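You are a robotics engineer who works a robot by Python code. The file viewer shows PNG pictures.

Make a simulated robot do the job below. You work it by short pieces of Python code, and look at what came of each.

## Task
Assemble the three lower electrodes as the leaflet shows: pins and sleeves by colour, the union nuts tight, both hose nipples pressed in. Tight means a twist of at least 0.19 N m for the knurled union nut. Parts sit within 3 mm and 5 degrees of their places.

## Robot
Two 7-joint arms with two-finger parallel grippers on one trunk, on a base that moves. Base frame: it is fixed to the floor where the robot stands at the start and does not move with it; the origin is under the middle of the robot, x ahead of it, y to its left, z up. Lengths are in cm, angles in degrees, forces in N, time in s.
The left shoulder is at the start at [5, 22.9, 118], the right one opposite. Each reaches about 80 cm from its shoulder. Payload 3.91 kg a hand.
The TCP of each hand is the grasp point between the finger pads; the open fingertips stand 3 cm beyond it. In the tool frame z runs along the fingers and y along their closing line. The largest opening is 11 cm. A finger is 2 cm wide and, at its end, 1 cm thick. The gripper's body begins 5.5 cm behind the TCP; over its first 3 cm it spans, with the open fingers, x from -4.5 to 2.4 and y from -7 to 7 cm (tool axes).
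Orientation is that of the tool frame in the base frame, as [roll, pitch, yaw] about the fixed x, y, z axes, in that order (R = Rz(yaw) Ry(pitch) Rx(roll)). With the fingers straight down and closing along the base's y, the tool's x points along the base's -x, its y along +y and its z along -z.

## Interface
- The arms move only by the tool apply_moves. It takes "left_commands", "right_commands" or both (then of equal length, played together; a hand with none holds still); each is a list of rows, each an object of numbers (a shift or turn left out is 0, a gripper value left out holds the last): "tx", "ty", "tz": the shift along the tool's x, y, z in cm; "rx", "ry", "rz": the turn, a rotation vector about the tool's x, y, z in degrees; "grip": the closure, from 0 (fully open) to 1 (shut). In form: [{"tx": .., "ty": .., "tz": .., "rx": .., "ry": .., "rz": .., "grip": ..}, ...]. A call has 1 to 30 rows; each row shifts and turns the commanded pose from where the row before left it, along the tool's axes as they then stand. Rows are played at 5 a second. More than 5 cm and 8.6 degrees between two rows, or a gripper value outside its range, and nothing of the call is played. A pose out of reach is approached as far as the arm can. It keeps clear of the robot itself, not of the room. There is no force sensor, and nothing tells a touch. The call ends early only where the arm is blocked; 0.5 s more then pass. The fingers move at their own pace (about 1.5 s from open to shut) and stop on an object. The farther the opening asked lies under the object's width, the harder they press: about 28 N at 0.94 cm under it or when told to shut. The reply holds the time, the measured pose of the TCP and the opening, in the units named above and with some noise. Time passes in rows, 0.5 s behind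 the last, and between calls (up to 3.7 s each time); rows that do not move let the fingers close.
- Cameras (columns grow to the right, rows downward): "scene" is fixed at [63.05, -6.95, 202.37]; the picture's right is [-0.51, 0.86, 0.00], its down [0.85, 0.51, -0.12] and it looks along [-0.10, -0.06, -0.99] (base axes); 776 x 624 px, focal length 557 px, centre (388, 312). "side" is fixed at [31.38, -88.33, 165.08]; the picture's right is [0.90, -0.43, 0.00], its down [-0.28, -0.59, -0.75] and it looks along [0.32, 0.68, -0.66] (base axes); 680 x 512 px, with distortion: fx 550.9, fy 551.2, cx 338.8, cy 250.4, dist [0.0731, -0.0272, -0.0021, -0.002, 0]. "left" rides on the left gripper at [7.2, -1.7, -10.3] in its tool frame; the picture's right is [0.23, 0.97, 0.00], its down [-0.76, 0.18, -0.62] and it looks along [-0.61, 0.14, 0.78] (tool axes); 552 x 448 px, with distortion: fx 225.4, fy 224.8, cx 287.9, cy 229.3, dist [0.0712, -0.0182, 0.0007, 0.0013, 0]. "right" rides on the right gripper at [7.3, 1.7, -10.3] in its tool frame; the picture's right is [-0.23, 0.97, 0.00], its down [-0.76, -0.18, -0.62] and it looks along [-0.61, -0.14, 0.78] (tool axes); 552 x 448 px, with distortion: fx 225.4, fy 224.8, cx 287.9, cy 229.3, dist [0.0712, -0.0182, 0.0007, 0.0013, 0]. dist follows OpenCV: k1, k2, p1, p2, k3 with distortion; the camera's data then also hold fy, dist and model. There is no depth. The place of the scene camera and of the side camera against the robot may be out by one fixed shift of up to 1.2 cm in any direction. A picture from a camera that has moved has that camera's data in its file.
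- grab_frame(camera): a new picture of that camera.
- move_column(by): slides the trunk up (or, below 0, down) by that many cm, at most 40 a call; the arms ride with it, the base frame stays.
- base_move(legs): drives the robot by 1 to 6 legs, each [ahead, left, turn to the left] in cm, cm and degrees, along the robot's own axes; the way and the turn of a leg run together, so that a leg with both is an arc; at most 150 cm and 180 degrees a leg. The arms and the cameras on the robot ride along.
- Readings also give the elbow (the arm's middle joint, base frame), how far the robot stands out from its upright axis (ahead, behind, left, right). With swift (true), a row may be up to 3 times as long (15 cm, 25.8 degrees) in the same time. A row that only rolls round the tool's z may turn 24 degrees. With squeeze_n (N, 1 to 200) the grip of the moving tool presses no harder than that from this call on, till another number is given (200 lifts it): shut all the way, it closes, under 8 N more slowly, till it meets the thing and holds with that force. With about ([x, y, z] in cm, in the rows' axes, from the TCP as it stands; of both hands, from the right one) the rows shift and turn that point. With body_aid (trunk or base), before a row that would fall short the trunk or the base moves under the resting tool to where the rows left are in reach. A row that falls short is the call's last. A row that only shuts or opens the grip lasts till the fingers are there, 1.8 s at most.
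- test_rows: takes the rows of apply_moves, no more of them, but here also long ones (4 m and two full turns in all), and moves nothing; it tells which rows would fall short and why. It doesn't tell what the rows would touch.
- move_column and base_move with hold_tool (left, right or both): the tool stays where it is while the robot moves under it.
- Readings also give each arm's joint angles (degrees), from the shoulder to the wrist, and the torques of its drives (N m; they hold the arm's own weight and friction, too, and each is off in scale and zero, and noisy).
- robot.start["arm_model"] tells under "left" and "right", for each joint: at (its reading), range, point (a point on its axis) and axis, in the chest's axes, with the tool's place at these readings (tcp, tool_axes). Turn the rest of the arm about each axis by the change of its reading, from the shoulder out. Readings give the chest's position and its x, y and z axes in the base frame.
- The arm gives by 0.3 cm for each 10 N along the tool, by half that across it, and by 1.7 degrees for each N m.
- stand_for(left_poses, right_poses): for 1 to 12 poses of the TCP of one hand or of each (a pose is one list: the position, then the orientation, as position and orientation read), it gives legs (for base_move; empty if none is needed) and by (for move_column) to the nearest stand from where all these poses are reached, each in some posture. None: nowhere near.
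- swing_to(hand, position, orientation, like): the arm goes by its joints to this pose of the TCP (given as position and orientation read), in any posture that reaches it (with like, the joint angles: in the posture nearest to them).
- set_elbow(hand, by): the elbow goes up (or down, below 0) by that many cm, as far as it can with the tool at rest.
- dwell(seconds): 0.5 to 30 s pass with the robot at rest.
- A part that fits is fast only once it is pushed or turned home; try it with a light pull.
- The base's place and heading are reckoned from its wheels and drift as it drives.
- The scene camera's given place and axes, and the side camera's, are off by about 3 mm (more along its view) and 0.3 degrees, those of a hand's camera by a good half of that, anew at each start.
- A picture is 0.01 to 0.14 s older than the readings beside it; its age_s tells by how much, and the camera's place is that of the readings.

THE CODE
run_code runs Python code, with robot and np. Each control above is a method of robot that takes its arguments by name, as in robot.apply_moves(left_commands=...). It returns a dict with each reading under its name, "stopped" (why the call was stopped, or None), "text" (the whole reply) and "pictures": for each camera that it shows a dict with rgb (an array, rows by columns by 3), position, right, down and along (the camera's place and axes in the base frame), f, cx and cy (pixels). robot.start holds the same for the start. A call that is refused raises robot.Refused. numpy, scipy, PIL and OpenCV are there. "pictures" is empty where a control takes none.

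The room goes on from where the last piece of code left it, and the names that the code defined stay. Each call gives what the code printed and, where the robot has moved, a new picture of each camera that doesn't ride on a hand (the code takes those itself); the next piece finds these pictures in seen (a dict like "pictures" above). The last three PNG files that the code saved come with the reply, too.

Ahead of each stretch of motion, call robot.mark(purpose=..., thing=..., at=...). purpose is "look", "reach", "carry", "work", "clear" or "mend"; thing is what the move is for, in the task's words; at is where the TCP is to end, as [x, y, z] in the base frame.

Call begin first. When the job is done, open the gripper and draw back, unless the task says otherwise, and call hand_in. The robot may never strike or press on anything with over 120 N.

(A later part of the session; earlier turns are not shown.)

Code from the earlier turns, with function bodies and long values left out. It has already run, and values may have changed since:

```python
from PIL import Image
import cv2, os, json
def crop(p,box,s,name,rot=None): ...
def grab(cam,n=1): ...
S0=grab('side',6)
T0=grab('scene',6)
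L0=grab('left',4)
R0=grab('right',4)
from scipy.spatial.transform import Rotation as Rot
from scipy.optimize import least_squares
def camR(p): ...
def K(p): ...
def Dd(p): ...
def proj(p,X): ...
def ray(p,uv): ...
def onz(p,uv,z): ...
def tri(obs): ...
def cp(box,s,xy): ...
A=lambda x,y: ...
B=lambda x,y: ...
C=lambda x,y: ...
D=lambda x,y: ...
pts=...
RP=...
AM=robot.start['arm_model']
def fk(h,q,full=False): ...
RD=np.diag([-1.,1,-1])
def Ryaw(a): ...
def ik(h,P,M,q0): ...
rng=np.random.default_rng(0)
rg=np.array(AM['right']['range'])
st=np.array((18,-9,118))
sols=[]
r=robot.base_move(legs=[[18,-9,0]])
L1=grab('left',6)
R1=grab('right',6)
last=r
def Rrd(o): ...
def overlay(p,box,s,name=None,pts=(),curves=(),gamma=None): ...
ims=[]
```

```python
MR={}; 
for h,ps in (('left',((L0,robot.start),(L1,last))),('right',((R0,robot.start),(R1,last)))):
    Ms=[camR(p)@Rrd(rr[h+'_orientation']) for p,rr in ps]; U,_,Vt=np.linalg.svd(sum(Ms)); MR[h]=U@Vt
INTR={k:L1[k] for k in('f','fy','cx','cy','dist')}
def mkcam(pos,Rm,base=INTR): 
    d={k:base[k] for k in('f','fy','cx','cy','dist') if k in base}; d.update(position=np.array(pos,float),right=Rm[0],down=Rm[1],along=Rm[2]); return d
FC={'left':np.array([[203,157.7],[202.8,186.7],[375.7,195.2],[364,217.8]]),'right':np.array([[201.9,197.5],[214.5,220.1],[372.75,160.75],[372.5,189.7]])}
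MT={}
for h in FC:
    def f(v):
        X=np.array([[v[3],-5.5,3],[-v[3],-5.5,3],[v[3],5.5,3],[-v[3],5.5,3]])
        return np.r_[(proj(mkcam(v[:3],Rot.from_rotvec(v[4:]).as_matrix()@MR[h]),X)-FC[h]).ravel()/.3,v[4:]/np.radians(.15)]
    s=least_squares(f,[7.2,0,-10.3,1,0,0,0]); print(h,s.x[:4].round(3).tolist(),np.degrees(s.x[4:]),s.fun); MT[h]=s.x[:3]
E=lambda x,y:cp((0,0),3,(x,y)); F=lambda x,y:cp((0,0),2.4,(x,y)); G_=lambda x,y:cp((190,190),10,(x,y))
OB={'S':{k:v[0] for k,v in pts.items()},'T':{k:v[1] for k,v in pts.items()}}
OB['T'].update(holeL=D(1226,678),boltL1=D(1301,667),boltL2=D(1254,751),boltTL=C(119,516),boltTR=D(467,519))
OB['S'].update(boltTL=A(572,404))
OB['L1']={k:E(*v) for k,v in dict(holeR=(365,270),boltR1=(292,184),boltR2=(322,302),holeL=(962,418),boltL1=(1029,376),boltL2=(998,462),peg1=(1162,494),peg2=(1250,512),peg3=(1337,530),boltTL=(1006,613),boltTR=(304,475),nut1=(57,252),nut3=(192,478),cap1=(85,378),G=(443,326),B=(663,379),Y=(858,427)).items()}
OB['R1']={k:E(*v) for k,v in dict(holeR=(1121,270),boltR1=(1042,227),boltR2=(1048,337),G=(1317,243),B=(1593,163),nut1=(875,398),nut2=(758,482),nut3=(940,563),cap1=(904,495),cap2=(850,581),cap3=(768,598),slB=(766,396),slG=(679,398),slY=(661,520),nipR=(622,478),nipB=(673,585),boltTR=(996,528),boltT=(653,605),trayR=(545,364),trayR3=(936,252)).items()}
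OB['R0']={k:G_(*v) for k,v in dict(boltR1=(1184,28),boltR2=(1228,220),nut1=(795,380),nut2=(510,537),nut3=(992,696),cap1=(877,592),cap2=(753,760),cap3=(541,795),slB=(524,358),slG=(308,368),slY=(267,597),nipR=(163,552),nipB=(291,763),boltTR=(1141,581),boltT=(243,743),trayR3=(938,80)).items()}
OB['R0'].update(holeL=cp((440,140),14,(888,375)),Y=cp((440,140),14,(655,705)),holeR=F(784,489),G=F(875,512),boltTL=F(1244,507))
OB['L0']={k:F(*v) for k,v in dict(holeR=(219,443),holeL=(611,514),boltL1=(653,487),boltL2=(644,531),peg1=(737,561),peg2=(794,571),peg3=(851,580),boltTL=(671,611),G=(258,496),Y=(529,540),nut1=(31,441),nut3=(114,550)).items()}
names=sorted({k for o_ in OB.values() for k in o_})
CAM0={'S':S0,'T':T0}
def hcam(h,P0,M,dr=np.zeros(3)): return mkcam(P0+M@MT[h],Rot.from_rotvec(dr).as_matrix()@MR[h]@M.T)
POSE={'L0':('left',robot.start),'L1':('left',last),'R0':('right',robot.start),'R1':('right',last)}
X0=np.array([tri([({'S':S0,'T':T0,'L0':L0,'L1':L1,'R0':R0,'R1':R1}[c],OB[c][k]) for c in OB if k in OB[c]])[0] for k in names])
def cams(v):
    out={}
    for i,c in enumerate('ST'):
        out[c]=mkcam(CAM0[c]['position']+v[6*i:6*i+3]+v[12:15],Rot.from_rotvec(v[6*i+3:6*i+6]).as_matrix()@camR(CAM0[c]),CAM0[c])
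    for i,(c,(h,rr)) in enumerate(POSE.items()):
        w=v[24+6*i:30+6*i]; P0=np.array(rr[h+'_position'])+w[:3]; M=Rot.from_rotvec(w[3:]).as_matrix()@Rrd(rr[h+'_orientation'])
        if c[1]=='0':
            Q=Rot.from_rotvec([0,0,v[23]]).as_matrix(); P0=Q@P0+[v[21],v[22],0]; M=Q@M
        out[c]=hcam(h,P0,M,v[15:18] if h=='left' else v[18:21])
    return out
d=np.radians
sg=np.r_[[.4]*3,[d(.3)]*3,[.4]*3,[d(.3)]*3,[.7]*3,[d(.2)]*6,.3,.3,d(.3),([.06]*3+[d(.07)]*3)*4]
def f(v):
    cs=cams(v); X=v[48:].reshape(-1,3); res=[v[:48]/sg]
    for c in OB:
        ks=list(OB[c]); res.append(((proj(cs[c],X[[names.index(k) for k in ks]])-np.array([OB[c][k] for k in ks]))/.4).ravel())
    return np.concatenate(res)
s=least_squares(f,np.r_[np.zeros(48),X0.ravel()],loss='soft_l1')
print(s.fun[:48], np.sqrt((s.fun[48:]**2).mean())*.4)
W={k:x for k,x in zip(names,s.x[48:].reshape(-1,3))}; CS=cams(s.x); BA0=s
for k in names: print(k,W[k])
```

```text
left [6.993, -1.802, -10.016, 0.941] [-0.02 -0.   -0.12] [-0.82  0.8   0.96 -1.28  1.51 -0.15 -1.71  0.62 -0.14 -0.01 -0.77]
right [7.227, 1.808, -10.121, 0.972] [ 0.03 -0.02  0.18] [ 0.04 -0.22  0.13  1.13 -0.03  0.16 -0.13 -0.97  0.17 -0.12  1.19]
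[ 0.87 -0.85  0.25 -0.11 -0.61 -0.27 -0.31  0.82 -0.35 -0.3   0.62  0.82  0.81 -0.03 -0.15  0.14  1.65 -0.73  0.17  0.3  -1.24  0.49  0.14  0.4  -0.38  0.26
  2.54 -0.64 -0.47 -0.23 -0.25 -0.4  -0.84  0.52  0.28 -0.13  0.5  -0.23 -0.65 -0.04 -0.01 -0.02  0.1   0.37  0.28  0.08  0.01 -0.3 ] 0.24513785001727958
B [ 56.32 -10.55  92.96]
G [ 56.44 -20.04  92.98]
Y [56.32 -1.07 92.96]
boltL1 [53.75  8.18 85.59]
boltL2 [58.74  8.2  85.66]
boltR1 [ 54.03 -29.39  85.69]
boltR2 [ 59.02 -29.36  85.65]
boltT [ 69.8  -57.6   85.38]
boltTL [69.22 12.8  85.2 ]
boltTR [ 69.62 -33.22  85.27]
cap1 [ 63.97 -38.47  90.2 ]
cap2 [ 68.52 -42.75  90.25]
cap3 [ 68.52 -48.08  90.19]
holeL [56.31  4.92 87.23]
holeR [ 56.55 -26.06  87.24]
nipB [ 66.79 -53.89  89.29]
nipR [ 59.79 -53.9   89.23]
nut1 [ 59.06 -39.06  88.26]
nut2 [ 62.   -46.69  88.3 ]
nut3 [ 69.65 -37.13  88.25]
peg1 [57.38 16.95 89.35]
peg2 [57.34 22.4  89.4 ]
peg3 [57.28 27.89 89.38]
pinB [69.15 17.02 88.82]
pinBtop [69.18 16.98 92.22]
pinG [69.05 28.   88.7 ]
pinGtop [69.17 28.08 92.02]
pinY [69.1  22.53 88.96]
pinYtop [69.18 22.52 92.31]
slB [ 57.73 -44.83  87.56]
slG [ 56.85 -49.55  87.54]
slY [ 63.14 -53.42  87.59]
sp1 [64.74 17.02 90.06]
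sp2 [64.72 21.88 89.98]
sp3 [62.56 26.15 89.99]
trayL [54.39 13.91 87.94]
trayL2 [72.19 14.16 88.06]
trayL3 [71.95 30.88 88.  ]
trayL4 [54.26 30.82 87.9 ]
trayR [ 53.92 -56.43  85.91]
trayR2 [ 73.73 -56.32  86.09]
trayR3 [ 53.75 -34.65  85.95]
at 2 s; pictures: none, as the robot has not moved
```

```python
CMD={'left':[np.array([52.63,-1.34,117.38]),Rrd([179.95,-.05,-179.95])],'right':[np.array([55.78,-39.0,116.85]),Rrd([-179.95,0,-179.95])]}
GR={'left':0.,'right':0.}
LOG=[]
def g_of(op): return float(np.clip(1-op/11.,0,1))
def curve(P0,wps,rad):
    Q=[np.array(P0,float)]+[np.array(w,float) for w in wps]; out=[Q[0]]
    for i in range(1,len(Q)-1):
        a,b,c=Q[i-1],Q[i],Q[i+1]; la,lc=np.linalg.norm(a-b),np.linalg.norm(c-b)
        if la<1e-6 or lc<1e-6: continue
        ra=min(rad,la*(.5 if i>1 else .7)); rc=min(rad,lc*(.5 if i<len(Q)-2 else .7))
        p,q=b+(a-b)/la*ra,b+(c-b)/lc*rc
        out+=[(1-t)**2*p+2*t*(1-t)*b+t*t*q for t in np.linspace(0,1,15)]
    out.append(Q[-1]); return np.array(out)
def mkrows(h,poses,grips=None):
    P,M=CMD[h]; rows=[]
    for i,(p,m) in enumerate(poses):
        t=M.T@(p-P); rv=Rot.from_matrix(M.T@m).as_rotvec(degrees=True)
        row=dict(tx=t[0],ty=t[1],tz=t[2],rx=rv[0],ry=rv[1],rz=rv[2]); row={k:float(x) for k,x in row.items()}
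        if grips is not None and grips[i] is not None: row['grip']=float(grips[i])
        rows.append(row); P,M=np.array(p,float),m
    return rows
def plan(h,wps,M1=None,step=3.5,rad=4,n=None,rspan=(0,1),rstep=7.5):
    P0,M0=CMD[h]; M1=M0 if M1 is None else M1
    c=curve(P0,wps,rad); sl=np.r_[0,np.cumsum(np.linalg.norm(np.diff(c,axis=0),axis=1))]
    rv=Rot.from_matrix(M0.T@M1).as_rotvec(); ang=np.degrees(np.linalg.norm(rv))
    if n is None: n=max(1,int(np.ceil(max(sl[-1]/step,ang/rstep/(rspan[1]-rspan[0]))*1.36)))
    t=np.arange(1,n+1)/n; a=.25
    u=np.where(t<a,t*t/(2*a),np.where(t>1-a,1-a-(1-t)**2/(2*a),t-a/2))/(1-a)
    pos=np.c_[[np.interp(u*sl[-1],sl,c[:,k]) for k in range(3)]].T
    w=np.clip((u-rspan[0])/(rspan[1]-rspan[0]),0,1)
    return [(p,M0@Rot.from_rotvec(rv*x).as_matrix()) for p,x in zip(pos,w)]
def play(h,poses,grips=None,quiet=False,**kw):
    global last
    rows=mkrows(h,poses,grips)
    r=robot.apply_moves(**{h+'_commands':rows},**kw); last=r
    CMD[h]=[np.array(poses[-1][0],float),poses[-1][1]]
    P=np.array(r[h+'_position']); e=Rot.from_matrix(Rrd(r[h+'_orientation'])@CMD[h][1].T).as_rotvec(degrees=True)
    LOG.append((h,CMD[h][0].copy(),CMD[h][1].copy(),{k:v for k,v in r.items() if k!='pictures'}))
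    if not quiet or r['stopped']: print(f"t={r['clock']} cmd {CMD[h][0]} err {P-CMD[h][0]} rot {e} open {r[h+'_opening']} tq {r[h+'_joint torques']} STOP={r['stopped']}")
    if r['stopped']: raise RuntimeError(r['text'])
    return r
def go(h,wps,M1=None,op=None,gat=0,sq=None,quiet=False,**kw):
    poses=plan(h,wps,M1,**kw); grips=[None]*len(poses)
    if op is not None: grips[min(int(gat*len(poses)),len(poses)-1)]=g_of(op)
    return play(h,poses,grips,quiet=quiet,**({'squeeze_n':sq} if sq else {}))
def grip(h,op,sq=None):
    return play(h,[tuple(CMD[h])],[g_of(op)],**({'squeeze_n':sq} if sq else {}))
VIEWS=[]
def view(h,n=6,tag=''):
    p=grab(h,n); p['given']={k:p[k] for k in('position','right','down','along')}
    p['h']=h; p['rd']={k:v for k,v in last.items() if k!='pictures'}; p['cmd']=(CMD[h][0].copy(),CMD[h][1].copy()); p['tag']=tag
    VIEWS.append(p); return p
robot.mark(purpose='reach',thing='first O-ring',at=[57.38,16.95,91.1])
r=go('left',[[56.5,14,104],[57.38,16.95,95]],M1=RD,op=4.5,step=4)
print(r['text'],r['pictures'].keys())
V=view('left',8,'ring1 hover'); print(V['given'])
crop(V,(130,30,450,260),5,'a.png')
```

```text
t=4.5 cmd [57.38 16.95 95.  ] err [-0.07  0.09 -0.1 ] rot [0.1 0.2 0.1] open 4.48 tq [6.8, 2.76, 4.01, -0.19, 0.0, 0.0, -0.09] STOP=None
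clock: 4.5
left_position: [57.31, 17.04, 94.9]
left_orientation: [179.9, -0.2, -179.9]
left_opening: 4.48
left_joint angles: [82.6, 63.0, -89.7, 118.7, -95.9, 86.1, -124.1]
left_joint torques: [6.8, 2.76, 4.01, -0.19, 0.0, 0.0, -0.09]
left_elbow: [38.73, 40.74, 116.13]
right_position: [55.8, -38.99, 116.8]
right_orientation: [-179.9, 0.0, -179.9]
right_opening: 11.0
right_joint angles: [-19.4, 126.2, 35.8, 111.4, -54.4, 87.6, -141.9]
right_joint torques: [7.96, 6.68, 5.06, -3.34, 0.02, 0.01, -0.03]
right_elbow: [31.3, -56.05, 135.88]
left joints allow a turn about the tool's z of: [40.0, -290.0]
trunk travel left (down, up): [-40.0, 10.3]
robot x, y, heading: [18.3, -9.25, 0.0]
stands out: [43.9, 29.5, 55.8, 54.7]
chest position: [18.32, -8.95, 118.32]
chest axes: [[1.0, 0.0008, 0.0], [-0.0008, 1.0, 0.0], [0.0, 0.0, 1.0]] dict_keys([])
{'position': array([ 50.04,  15.34, 105.46]), 'right': array([-0.23,  0.97,  0.  ]), 'down': array([0.76, 0.18, 0.62]), 'along': array([ 0.61,  0.14, -0.78])}
at 5 s; pictures: scene, side, a.png
```

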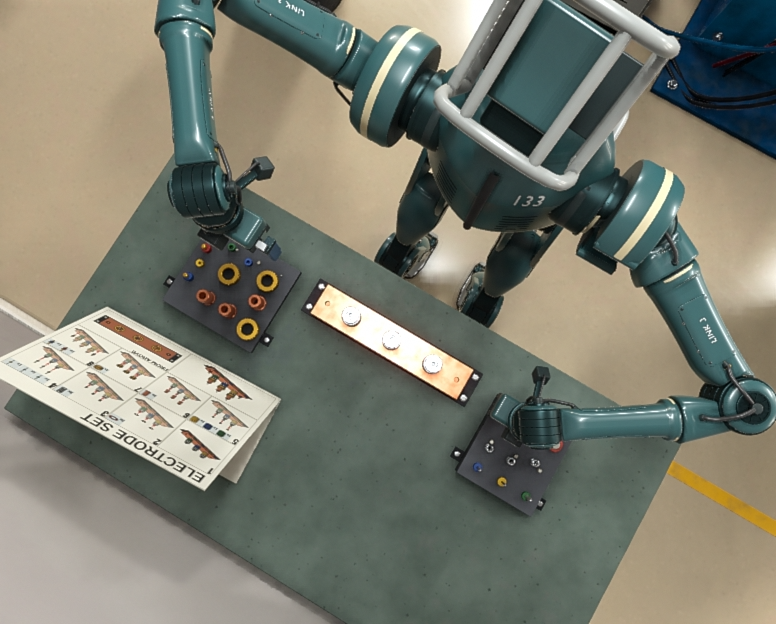

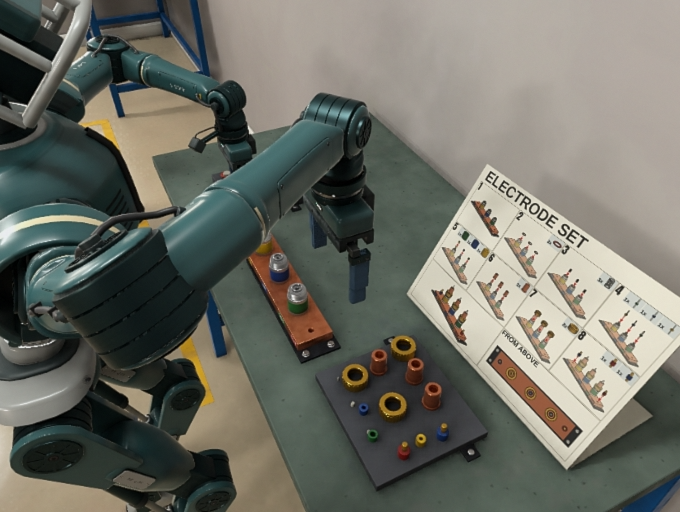

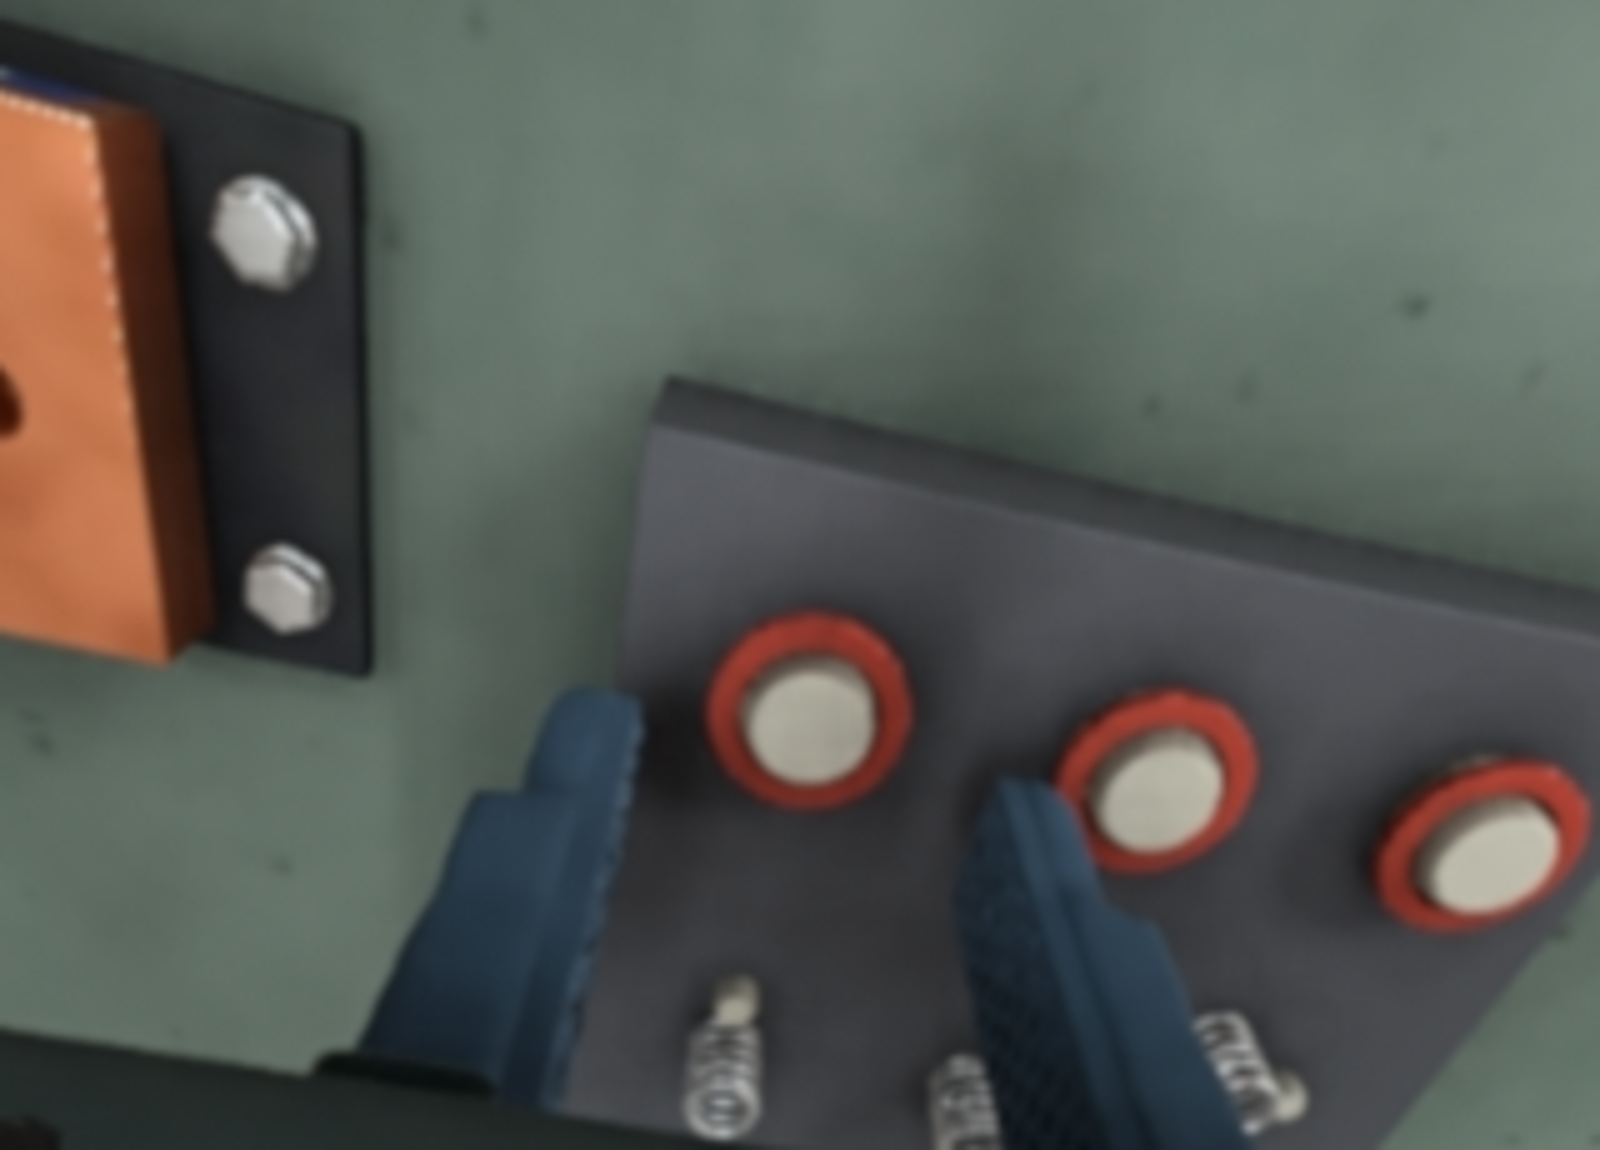

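```python
from scipy.ndimage import map_coordinates, gaussian_filter
def setcam(p,P0=None,M=None):
    h=p['h']
    if P0 is None:
        P0=.5*np.array(p['rd'][h+'_position'])+.5*p['cmd'][0]
        M=Rot.from_matrix([Rrd(p['rd'][h+'_orientation']),p['cmd'][1]]).mean(weights=[.7,.3]).as_matrix()
    p['P']=P0; p['M']=M
    c=hcam(h,P0,M); p.update({k:c[k] for k in('position','right','down','along')}); return p
MR['left']=Rot.from_rotvec(BA0.x[15:18]).as_matrix()@MR['left']; MR['right']=Rot.from_rotvec(BA0.x[18:21]).as_matrix()@MR['right']
for c,p in dict(S=S0,T=T0,L0=L0,L1=L1,R0=R0,R1=R1).items(): CS[c]['rgb']=p['rgb']
setcam(V)
def circ(c,r,a0=0,a1=360,n=60,M=np.eye(3)):
    a=np.radians(np.linspace(a0,a1,n,endpoint=(a1-a0)%360!=0)); return np.array(c)+r*np.c_[np.cos(a),np.sin(a),0*a]@M.T
def chan(p,w): 
    return p['rgb'].astype(float)@np.array(w,float)
def edges(p,X,img,sign,rng_=3,cen=None):
    "X: points along a curve; search along the normal (pointing away from cen) for the edge; sign=+1 brighter outside"
    uv=proj(p,X); t=np.gradient(uv,axis=0); nrm=np.c_[t[:,1],-t[:,0]]; nrm/=np.linalg.norm(nrm,axis=1)[:,None]
    if cen is not None:
        if np.sum((uv-proj(p,cen))*nrm)<0: nrm=-nrm
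    ss=np.arange(-rng_-.75,rng_+.76,.125); Q=uv[:,None,:]+ss[None,:,None]*nrm[:,None,:]
    I=map_coordinates(img,[Q[...,1],Q[...,0]],order=3,mode='nearest'); g=(I[:,12:]-I[:,:-12]); sm=ss[6:-6]
    g=g*sign if sign else np.abs(g)
    k=g.argmax(1); ok=(k>0)&(k<g.shape[1]-1); kk=np.clip(k,1,g.shape[1]-2); i=np.arange(len(k))
    den=g[i,kk-1]-2*g[i,kk]+g[i,kk+1]; off=np.where(np.abs(den)>1e-9,.5*(g[i,kk-1]-g[i,kk+1])/np.where(np.abs(den)>1e-9,den,1),0)
    dd=sm[kk]+np.clip(off,-1,1)*.125
    return uv+dd[:,None]*nrm,nrm,np.where(ok,g[i,kk],0)
def fitm(model,x0,its=(3,2,1.5),prior=None,ming=6,verbose=True):
    "model(x)-> list of (cam,X,img,sign,cen)"
    x=np.array(x0,float)
    for rg_ in its:
        Ed=[edges(c,X,img,sg_,rg_,cen) for c,X,img,sg_,cen in model(x)]
        def f(y):
            res=[((proj(m[0],m[1])-e[0])*e[1]).sum(1)*(e[2]>ming)/.3 for m,e in zip(model(y),Ed)]
            if prior: res.append(np.atleast_1d(prior(y)))
            return np.concatenate(res)
        s=least_squares(f,x,loss='soft_l1',x_scale=.1); x=s.x
    if verbose:
        cov=np.linalg.pinv(s.jac.T@s.jac); print('fit',x.round(3).tolist(),'sd',np.sqrt(np.diag(cov)).round(3).tolist(),'rms px',round(np.sqrt((s.fun**2).mean())*.3,2),'used',[int((e[2]>ming).sum()) for e in Ed])
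    return x,Ed
RED=(1,-.5,-.5); GREY=(1/3,1/3,1/3)
for k in('peg1','peg2','peg3'):
    vs=[V,CS['L1'],CS['S'],CS['T']]
    ims_={id(c):chan(c,RED) for c in vs}; gs={id(c):chan(c,(0,.5,.5)) for c in vs}
    x,_=fitm(lambda x:[(c,circ(x[:3],x[3]),ims_[id(c)],-1,x[:3]) for c in vs],np.r_[W[k][:2],88.9,1.6])
    x2,_=fitm(lambda x:[(c,circ(x[:3],x[3]),gs[id(c)],-1,x[:3]) for c in vs],np.r_[W[k],1.0])
for k in('trayL','boltL1','boltL2'): print(k,(proj(V,W[k])+.5-[130,30])*5)
Mv=V['M'];Pv=V['P']
fc=np.array([[sx*.95,sy*2.24,3] for sx in(-1,1) for sy in(-1,1)])@Mv.T+Pv
overlay(V,(220,130,380,240),10,'a.png',pts=[proj(V,fc)],gamma=.7)
crop(S0,(215,160,260,210),24,'b.png')
```

```text
fit [57.475, 17.014, 88.918, 1.554] sd [0.008, 0.007, 0.019, 0.004] rms px 0.38 used [60, 60, 60, 60]
fit [57.451, 17.03, 89.399, 0.898] sd [0.007, 0.006, 0.015, 0.004] rms px 0.29 used [57, 60, 58, 60]
fit [57.414, 22.455, 89.049, 1.567] sd [0.008, 0.013, 0.021, 0.004] rms px 0.4 used [49, 60, 60, 60]
fit [57.409, 22.511, 89.439, 0.888] sd [0.008, 0.012, 0.019, 0.004] rms px 0.28 used [57, 60, 60, 59]
fit [57.356, 27.947, 89.07, 1.556] sd [0.008, 0.015, 0.019, 0.005] rms px 0.47 used [60, 60, 60, 60]
fit [57.321, 27.948, 89.526, 0.884] sd [0.008, 0.014, 0.018, 0.004] rms px 0.33 used [57, 60, 60, 60]
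trayL [[639.56 428.43]]
boltL1 [[252.6 229.3]]
boltL2 [[278.31 588.23]]
at 5 s; pictures: a.png, b.png
```

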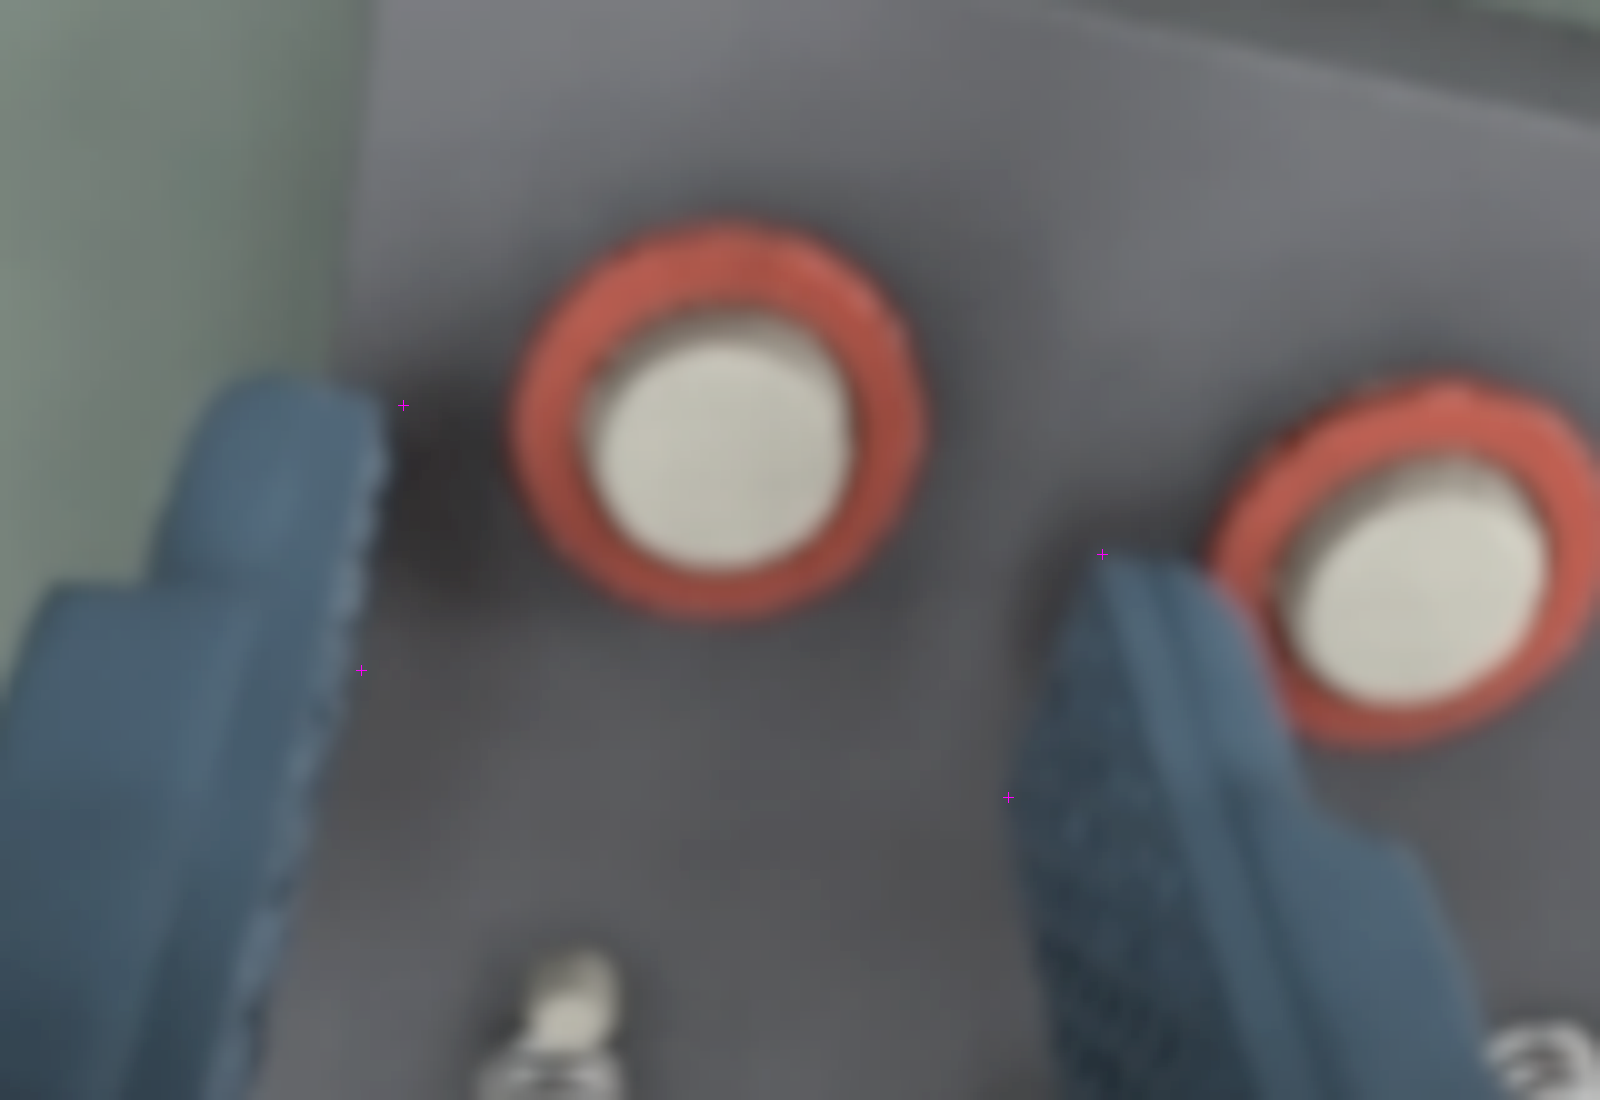

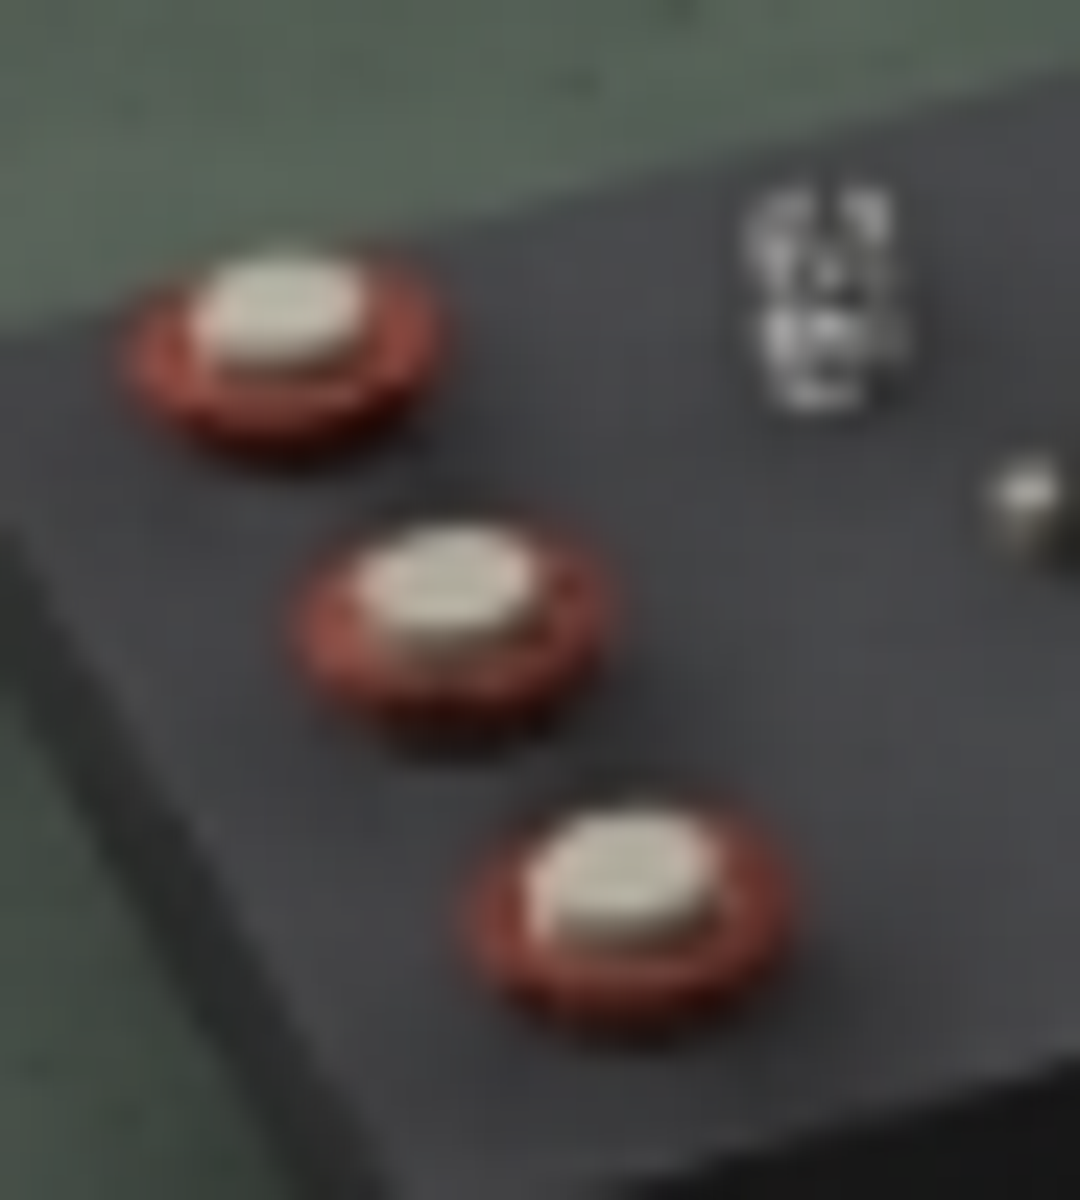

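```python
def around(p,X,half,s,curves=(),pts=(),gamma=None):
    c=proj(p,X)[0].round().astype(int); box=(c[0]-half,c[1]-half,c[0]+half,c[1]+half)
    return overlay(p,box,s,curves=[proj(p,x) for x in curves],pts=[proj(p,x) for x in pts],gamma=gamma)
def sheet(ims,name,cols=2):
    hh=max(i.shape[0] for i in ims); ww=max(i.shape[1] for i in ims); rows=-(-len(ims)//cols)
    out=np.zeros((rows*hh,cols*ww,3),np.uint8)
    for k,i in enumerate(ims): out[(k//cols)*hh:(k//cols)*hh+i.shape[0],(k%cols)*ww:(k%cols)*ww+i.shape[1]]=i
    Image.fromarray(out).save(name)
R1b=grab('right',10); CS['R1']['rgb']=R1['rgb']
def prof(c,pr,n=24): return [circ([c[0],c[1],z],r,n=n) for r,z in pr]
pr=[(.7,92.97),(.95,92.97),(1.6,92.5),(1.65,91.0),(1.8,87.3)]
ims=[]
for cv in (0,1):
  for c,k,half,s in ((CS['R1'],'G',30,9),(CS['R1'],'B',36,7.5),(CS['S'],'G',18,15)):
    ims.append(around(c,W[k]-[0,0,1.5],half,s,prof(W[k],pr) if cv else ()))
sheet(ims,'a.png',3)
crop(V,(0,0,200,200),6,'b.png')
```

```text
at 5 s; pictures: a.png, b.png
```

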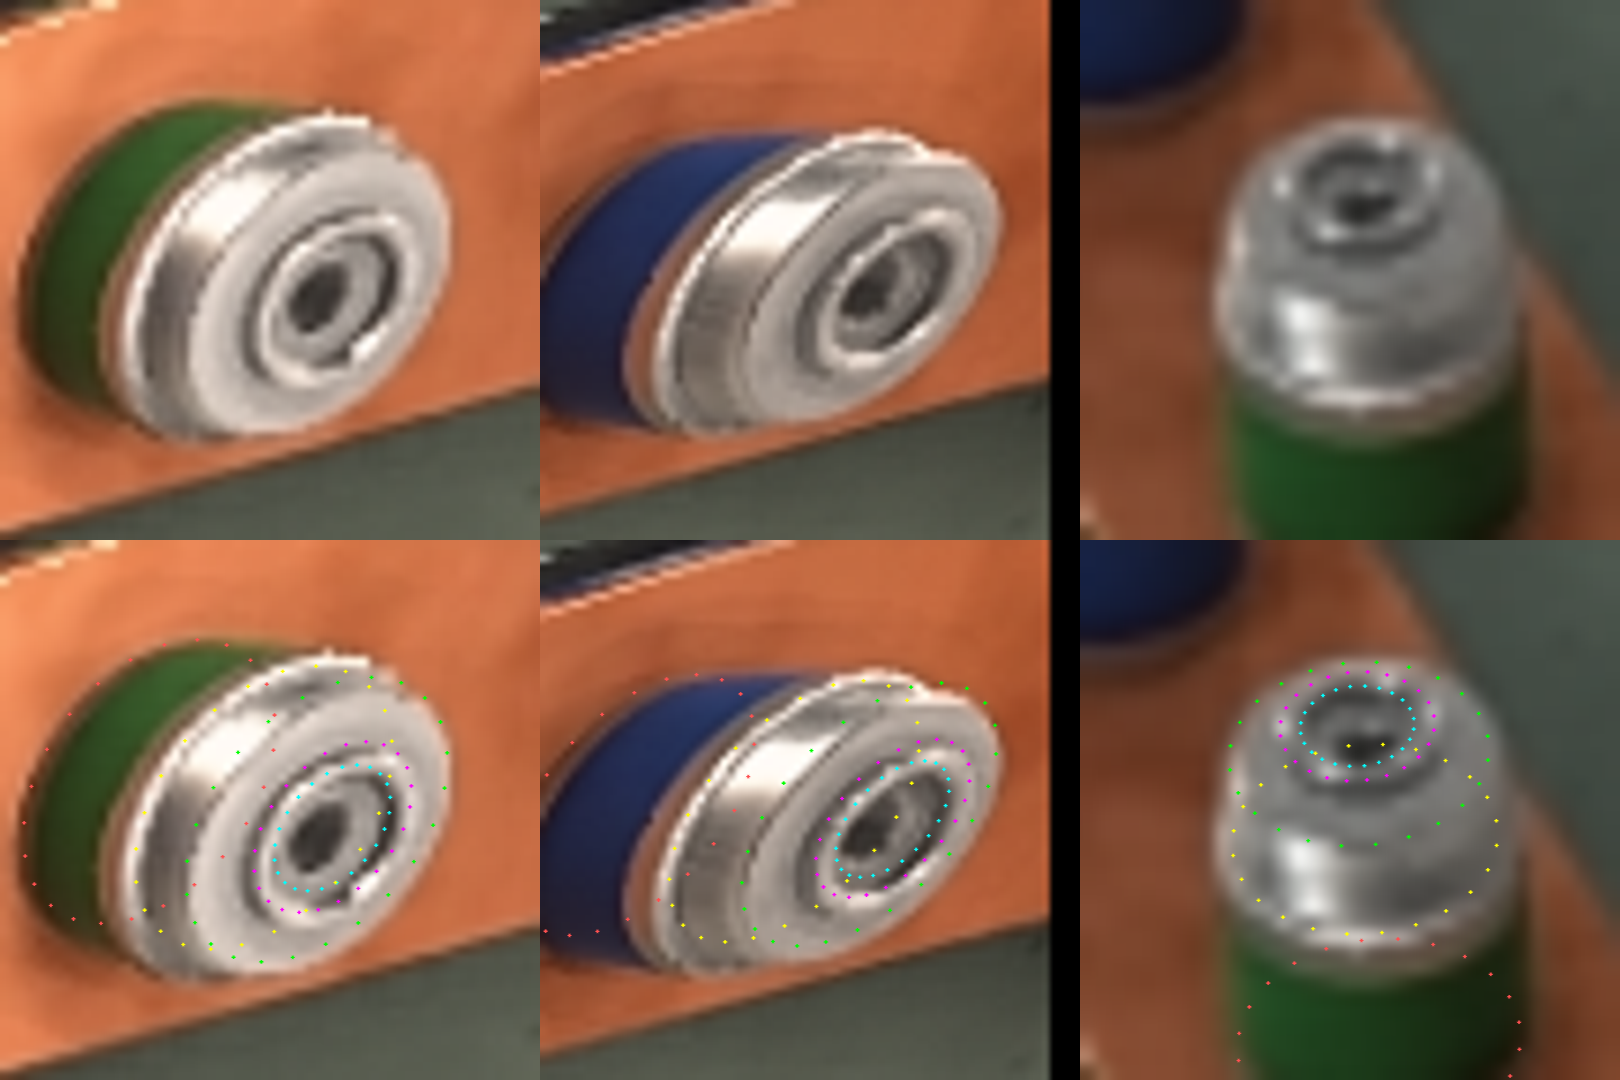

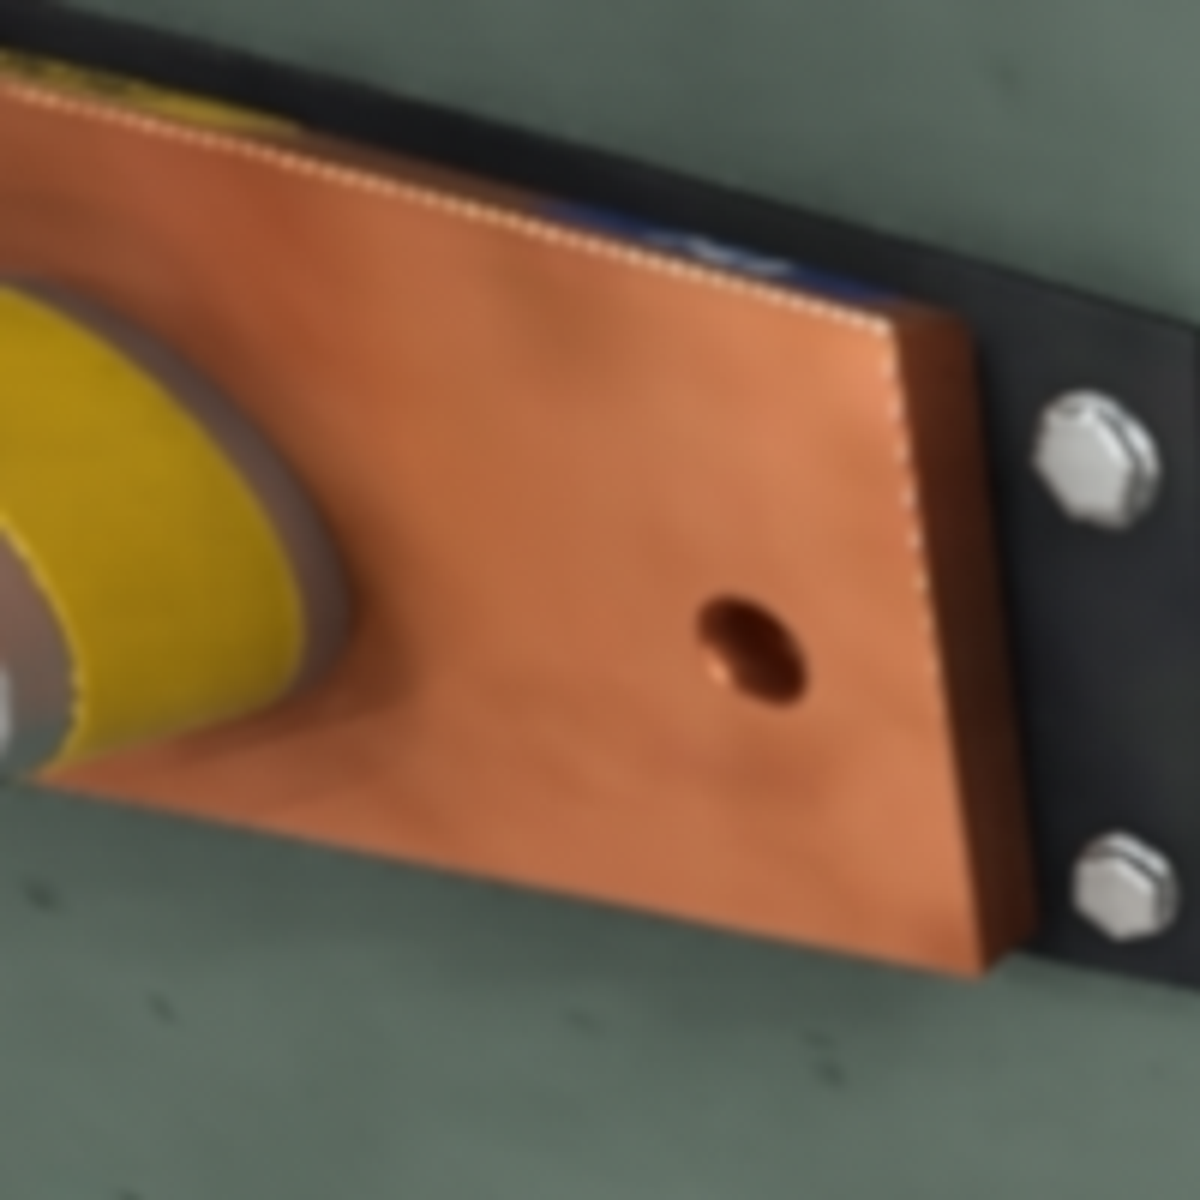

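```python
def seg(a,b,n=20): return np.linspace(np.array(a,float),np.array(b,float),n)
def toolcam(h,v): return mkcam(v[:3],MR[h])
def fingermodel(h,items):
    def model(x):
        c=toolcam(h,x); out=[]
        for img,op,sides in items:
            for sy,which in sides:
                y=sy*(op/2+x[4]); w=x[3]
                if 't' in which: out.append((c,seg([w*.75,y,3],[-w*.75,y,3],12),img,0,None))
                if 'f' in which: out.append((c,seg([-w,y,2.6],[-w,y,1.0],12),img,0,None))
                if 'n' in which: out.append((c,seg([w,y,2.6],[w,y,0.],20),img,0,None))
        return out
    return model
gl=lambda p:gaussian_filter(chan(p,GREY),.4)
itemsL=[(gl(L1),10.99,[(-1,'tfn'),(1,'tfn')]),(gl(L0),10.99,[(-1,'tfn'),(1,'fn')]),(gl(V),4.5,[(1,'tfn')])]
mdl=fingermodel('left',itemsL)
x,Ed=fitm(mdl,np.r_[MT['left'],.95,0.02],its=(2,1.5,1.5),ming=3)
for m,e in zip(mdl(x),Ed): print(round(float(np.median(((proj(m[0],m[1])-e[0])*e[1]).sum(1))),2),end=' ')
print()
xl=x
itemsR=[(gl(R1),11,[(-1,'tfn'),(1,'tfn')]),(gl(R0),11,[(-1,'fn'),(1,'tn')])]
mdl=fingermodel('right',itemsR)
xr,Ed=fitm(mdl,np.r_[MT['right'],.97,0.02],its=(2,1.5,1.5),ming=3,prior=lambda y:(y[4]-xl[4])/.005)
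for m,e in zip(mdl(xr),Ed): print(round(float(np.median(((proj(m[0],m[1])-e[0])*e[1]).sum(1))),2),end=' ')
c=toolcam('left',xl); 
def fcurves(c,x,op): return [proj(c,np.vstack([seg([x[3],sy*(op/2+x[4]),-1],[x[3],sy*(op/2+x[4]),3],20),seg([x[3],sy*(op/2+x[4]),3],[-x[3],sy*(op/2+x[4]),3],10),seg([-x[3],sy*(op/2+x[4]),3],[-x[3],sy*(op/2+x[4]),-1],20)])) for sy in(-1,1)]
overlay(V,(220,140,380,260),9,'a.png',curves=fcurves(c,xl,4.5),gamma=.7)
overlay(L1,(150,140,420,280),6,'b.png',curves=fcurves(c,xl,11),gamma=.7)
```

```text
fit [7.175, -1.737, -10.355, 0.978, 0.117] sd [0.012, 0.002, 0.023, 0.003, 0.008] rms px 0.22 used [12, 12, 20, 12, 12, 20, 12, 12, 17, 8, 20, 8, 12, 20]
0.05 0.07 -0.12 -0.02 0.08 0.0 0.06 0.23 -0.14 0.64 -0.05 0.2 -0.03 -0.01 
fit [7.372, 1.865, -10.442, 0.982, 0.117] sd [0.007, 0.003, 0.018, 0.004, 0.005] rms px 0.25 used [12, 12, 20, 12, 11, 20, 11, 20, 12, 19]
-0.26 0.08 0.06 -0.27 0.36 0.06 0.09 0.01 -0.2 0.03
at 5 s; pictures: a.png, b.png
```

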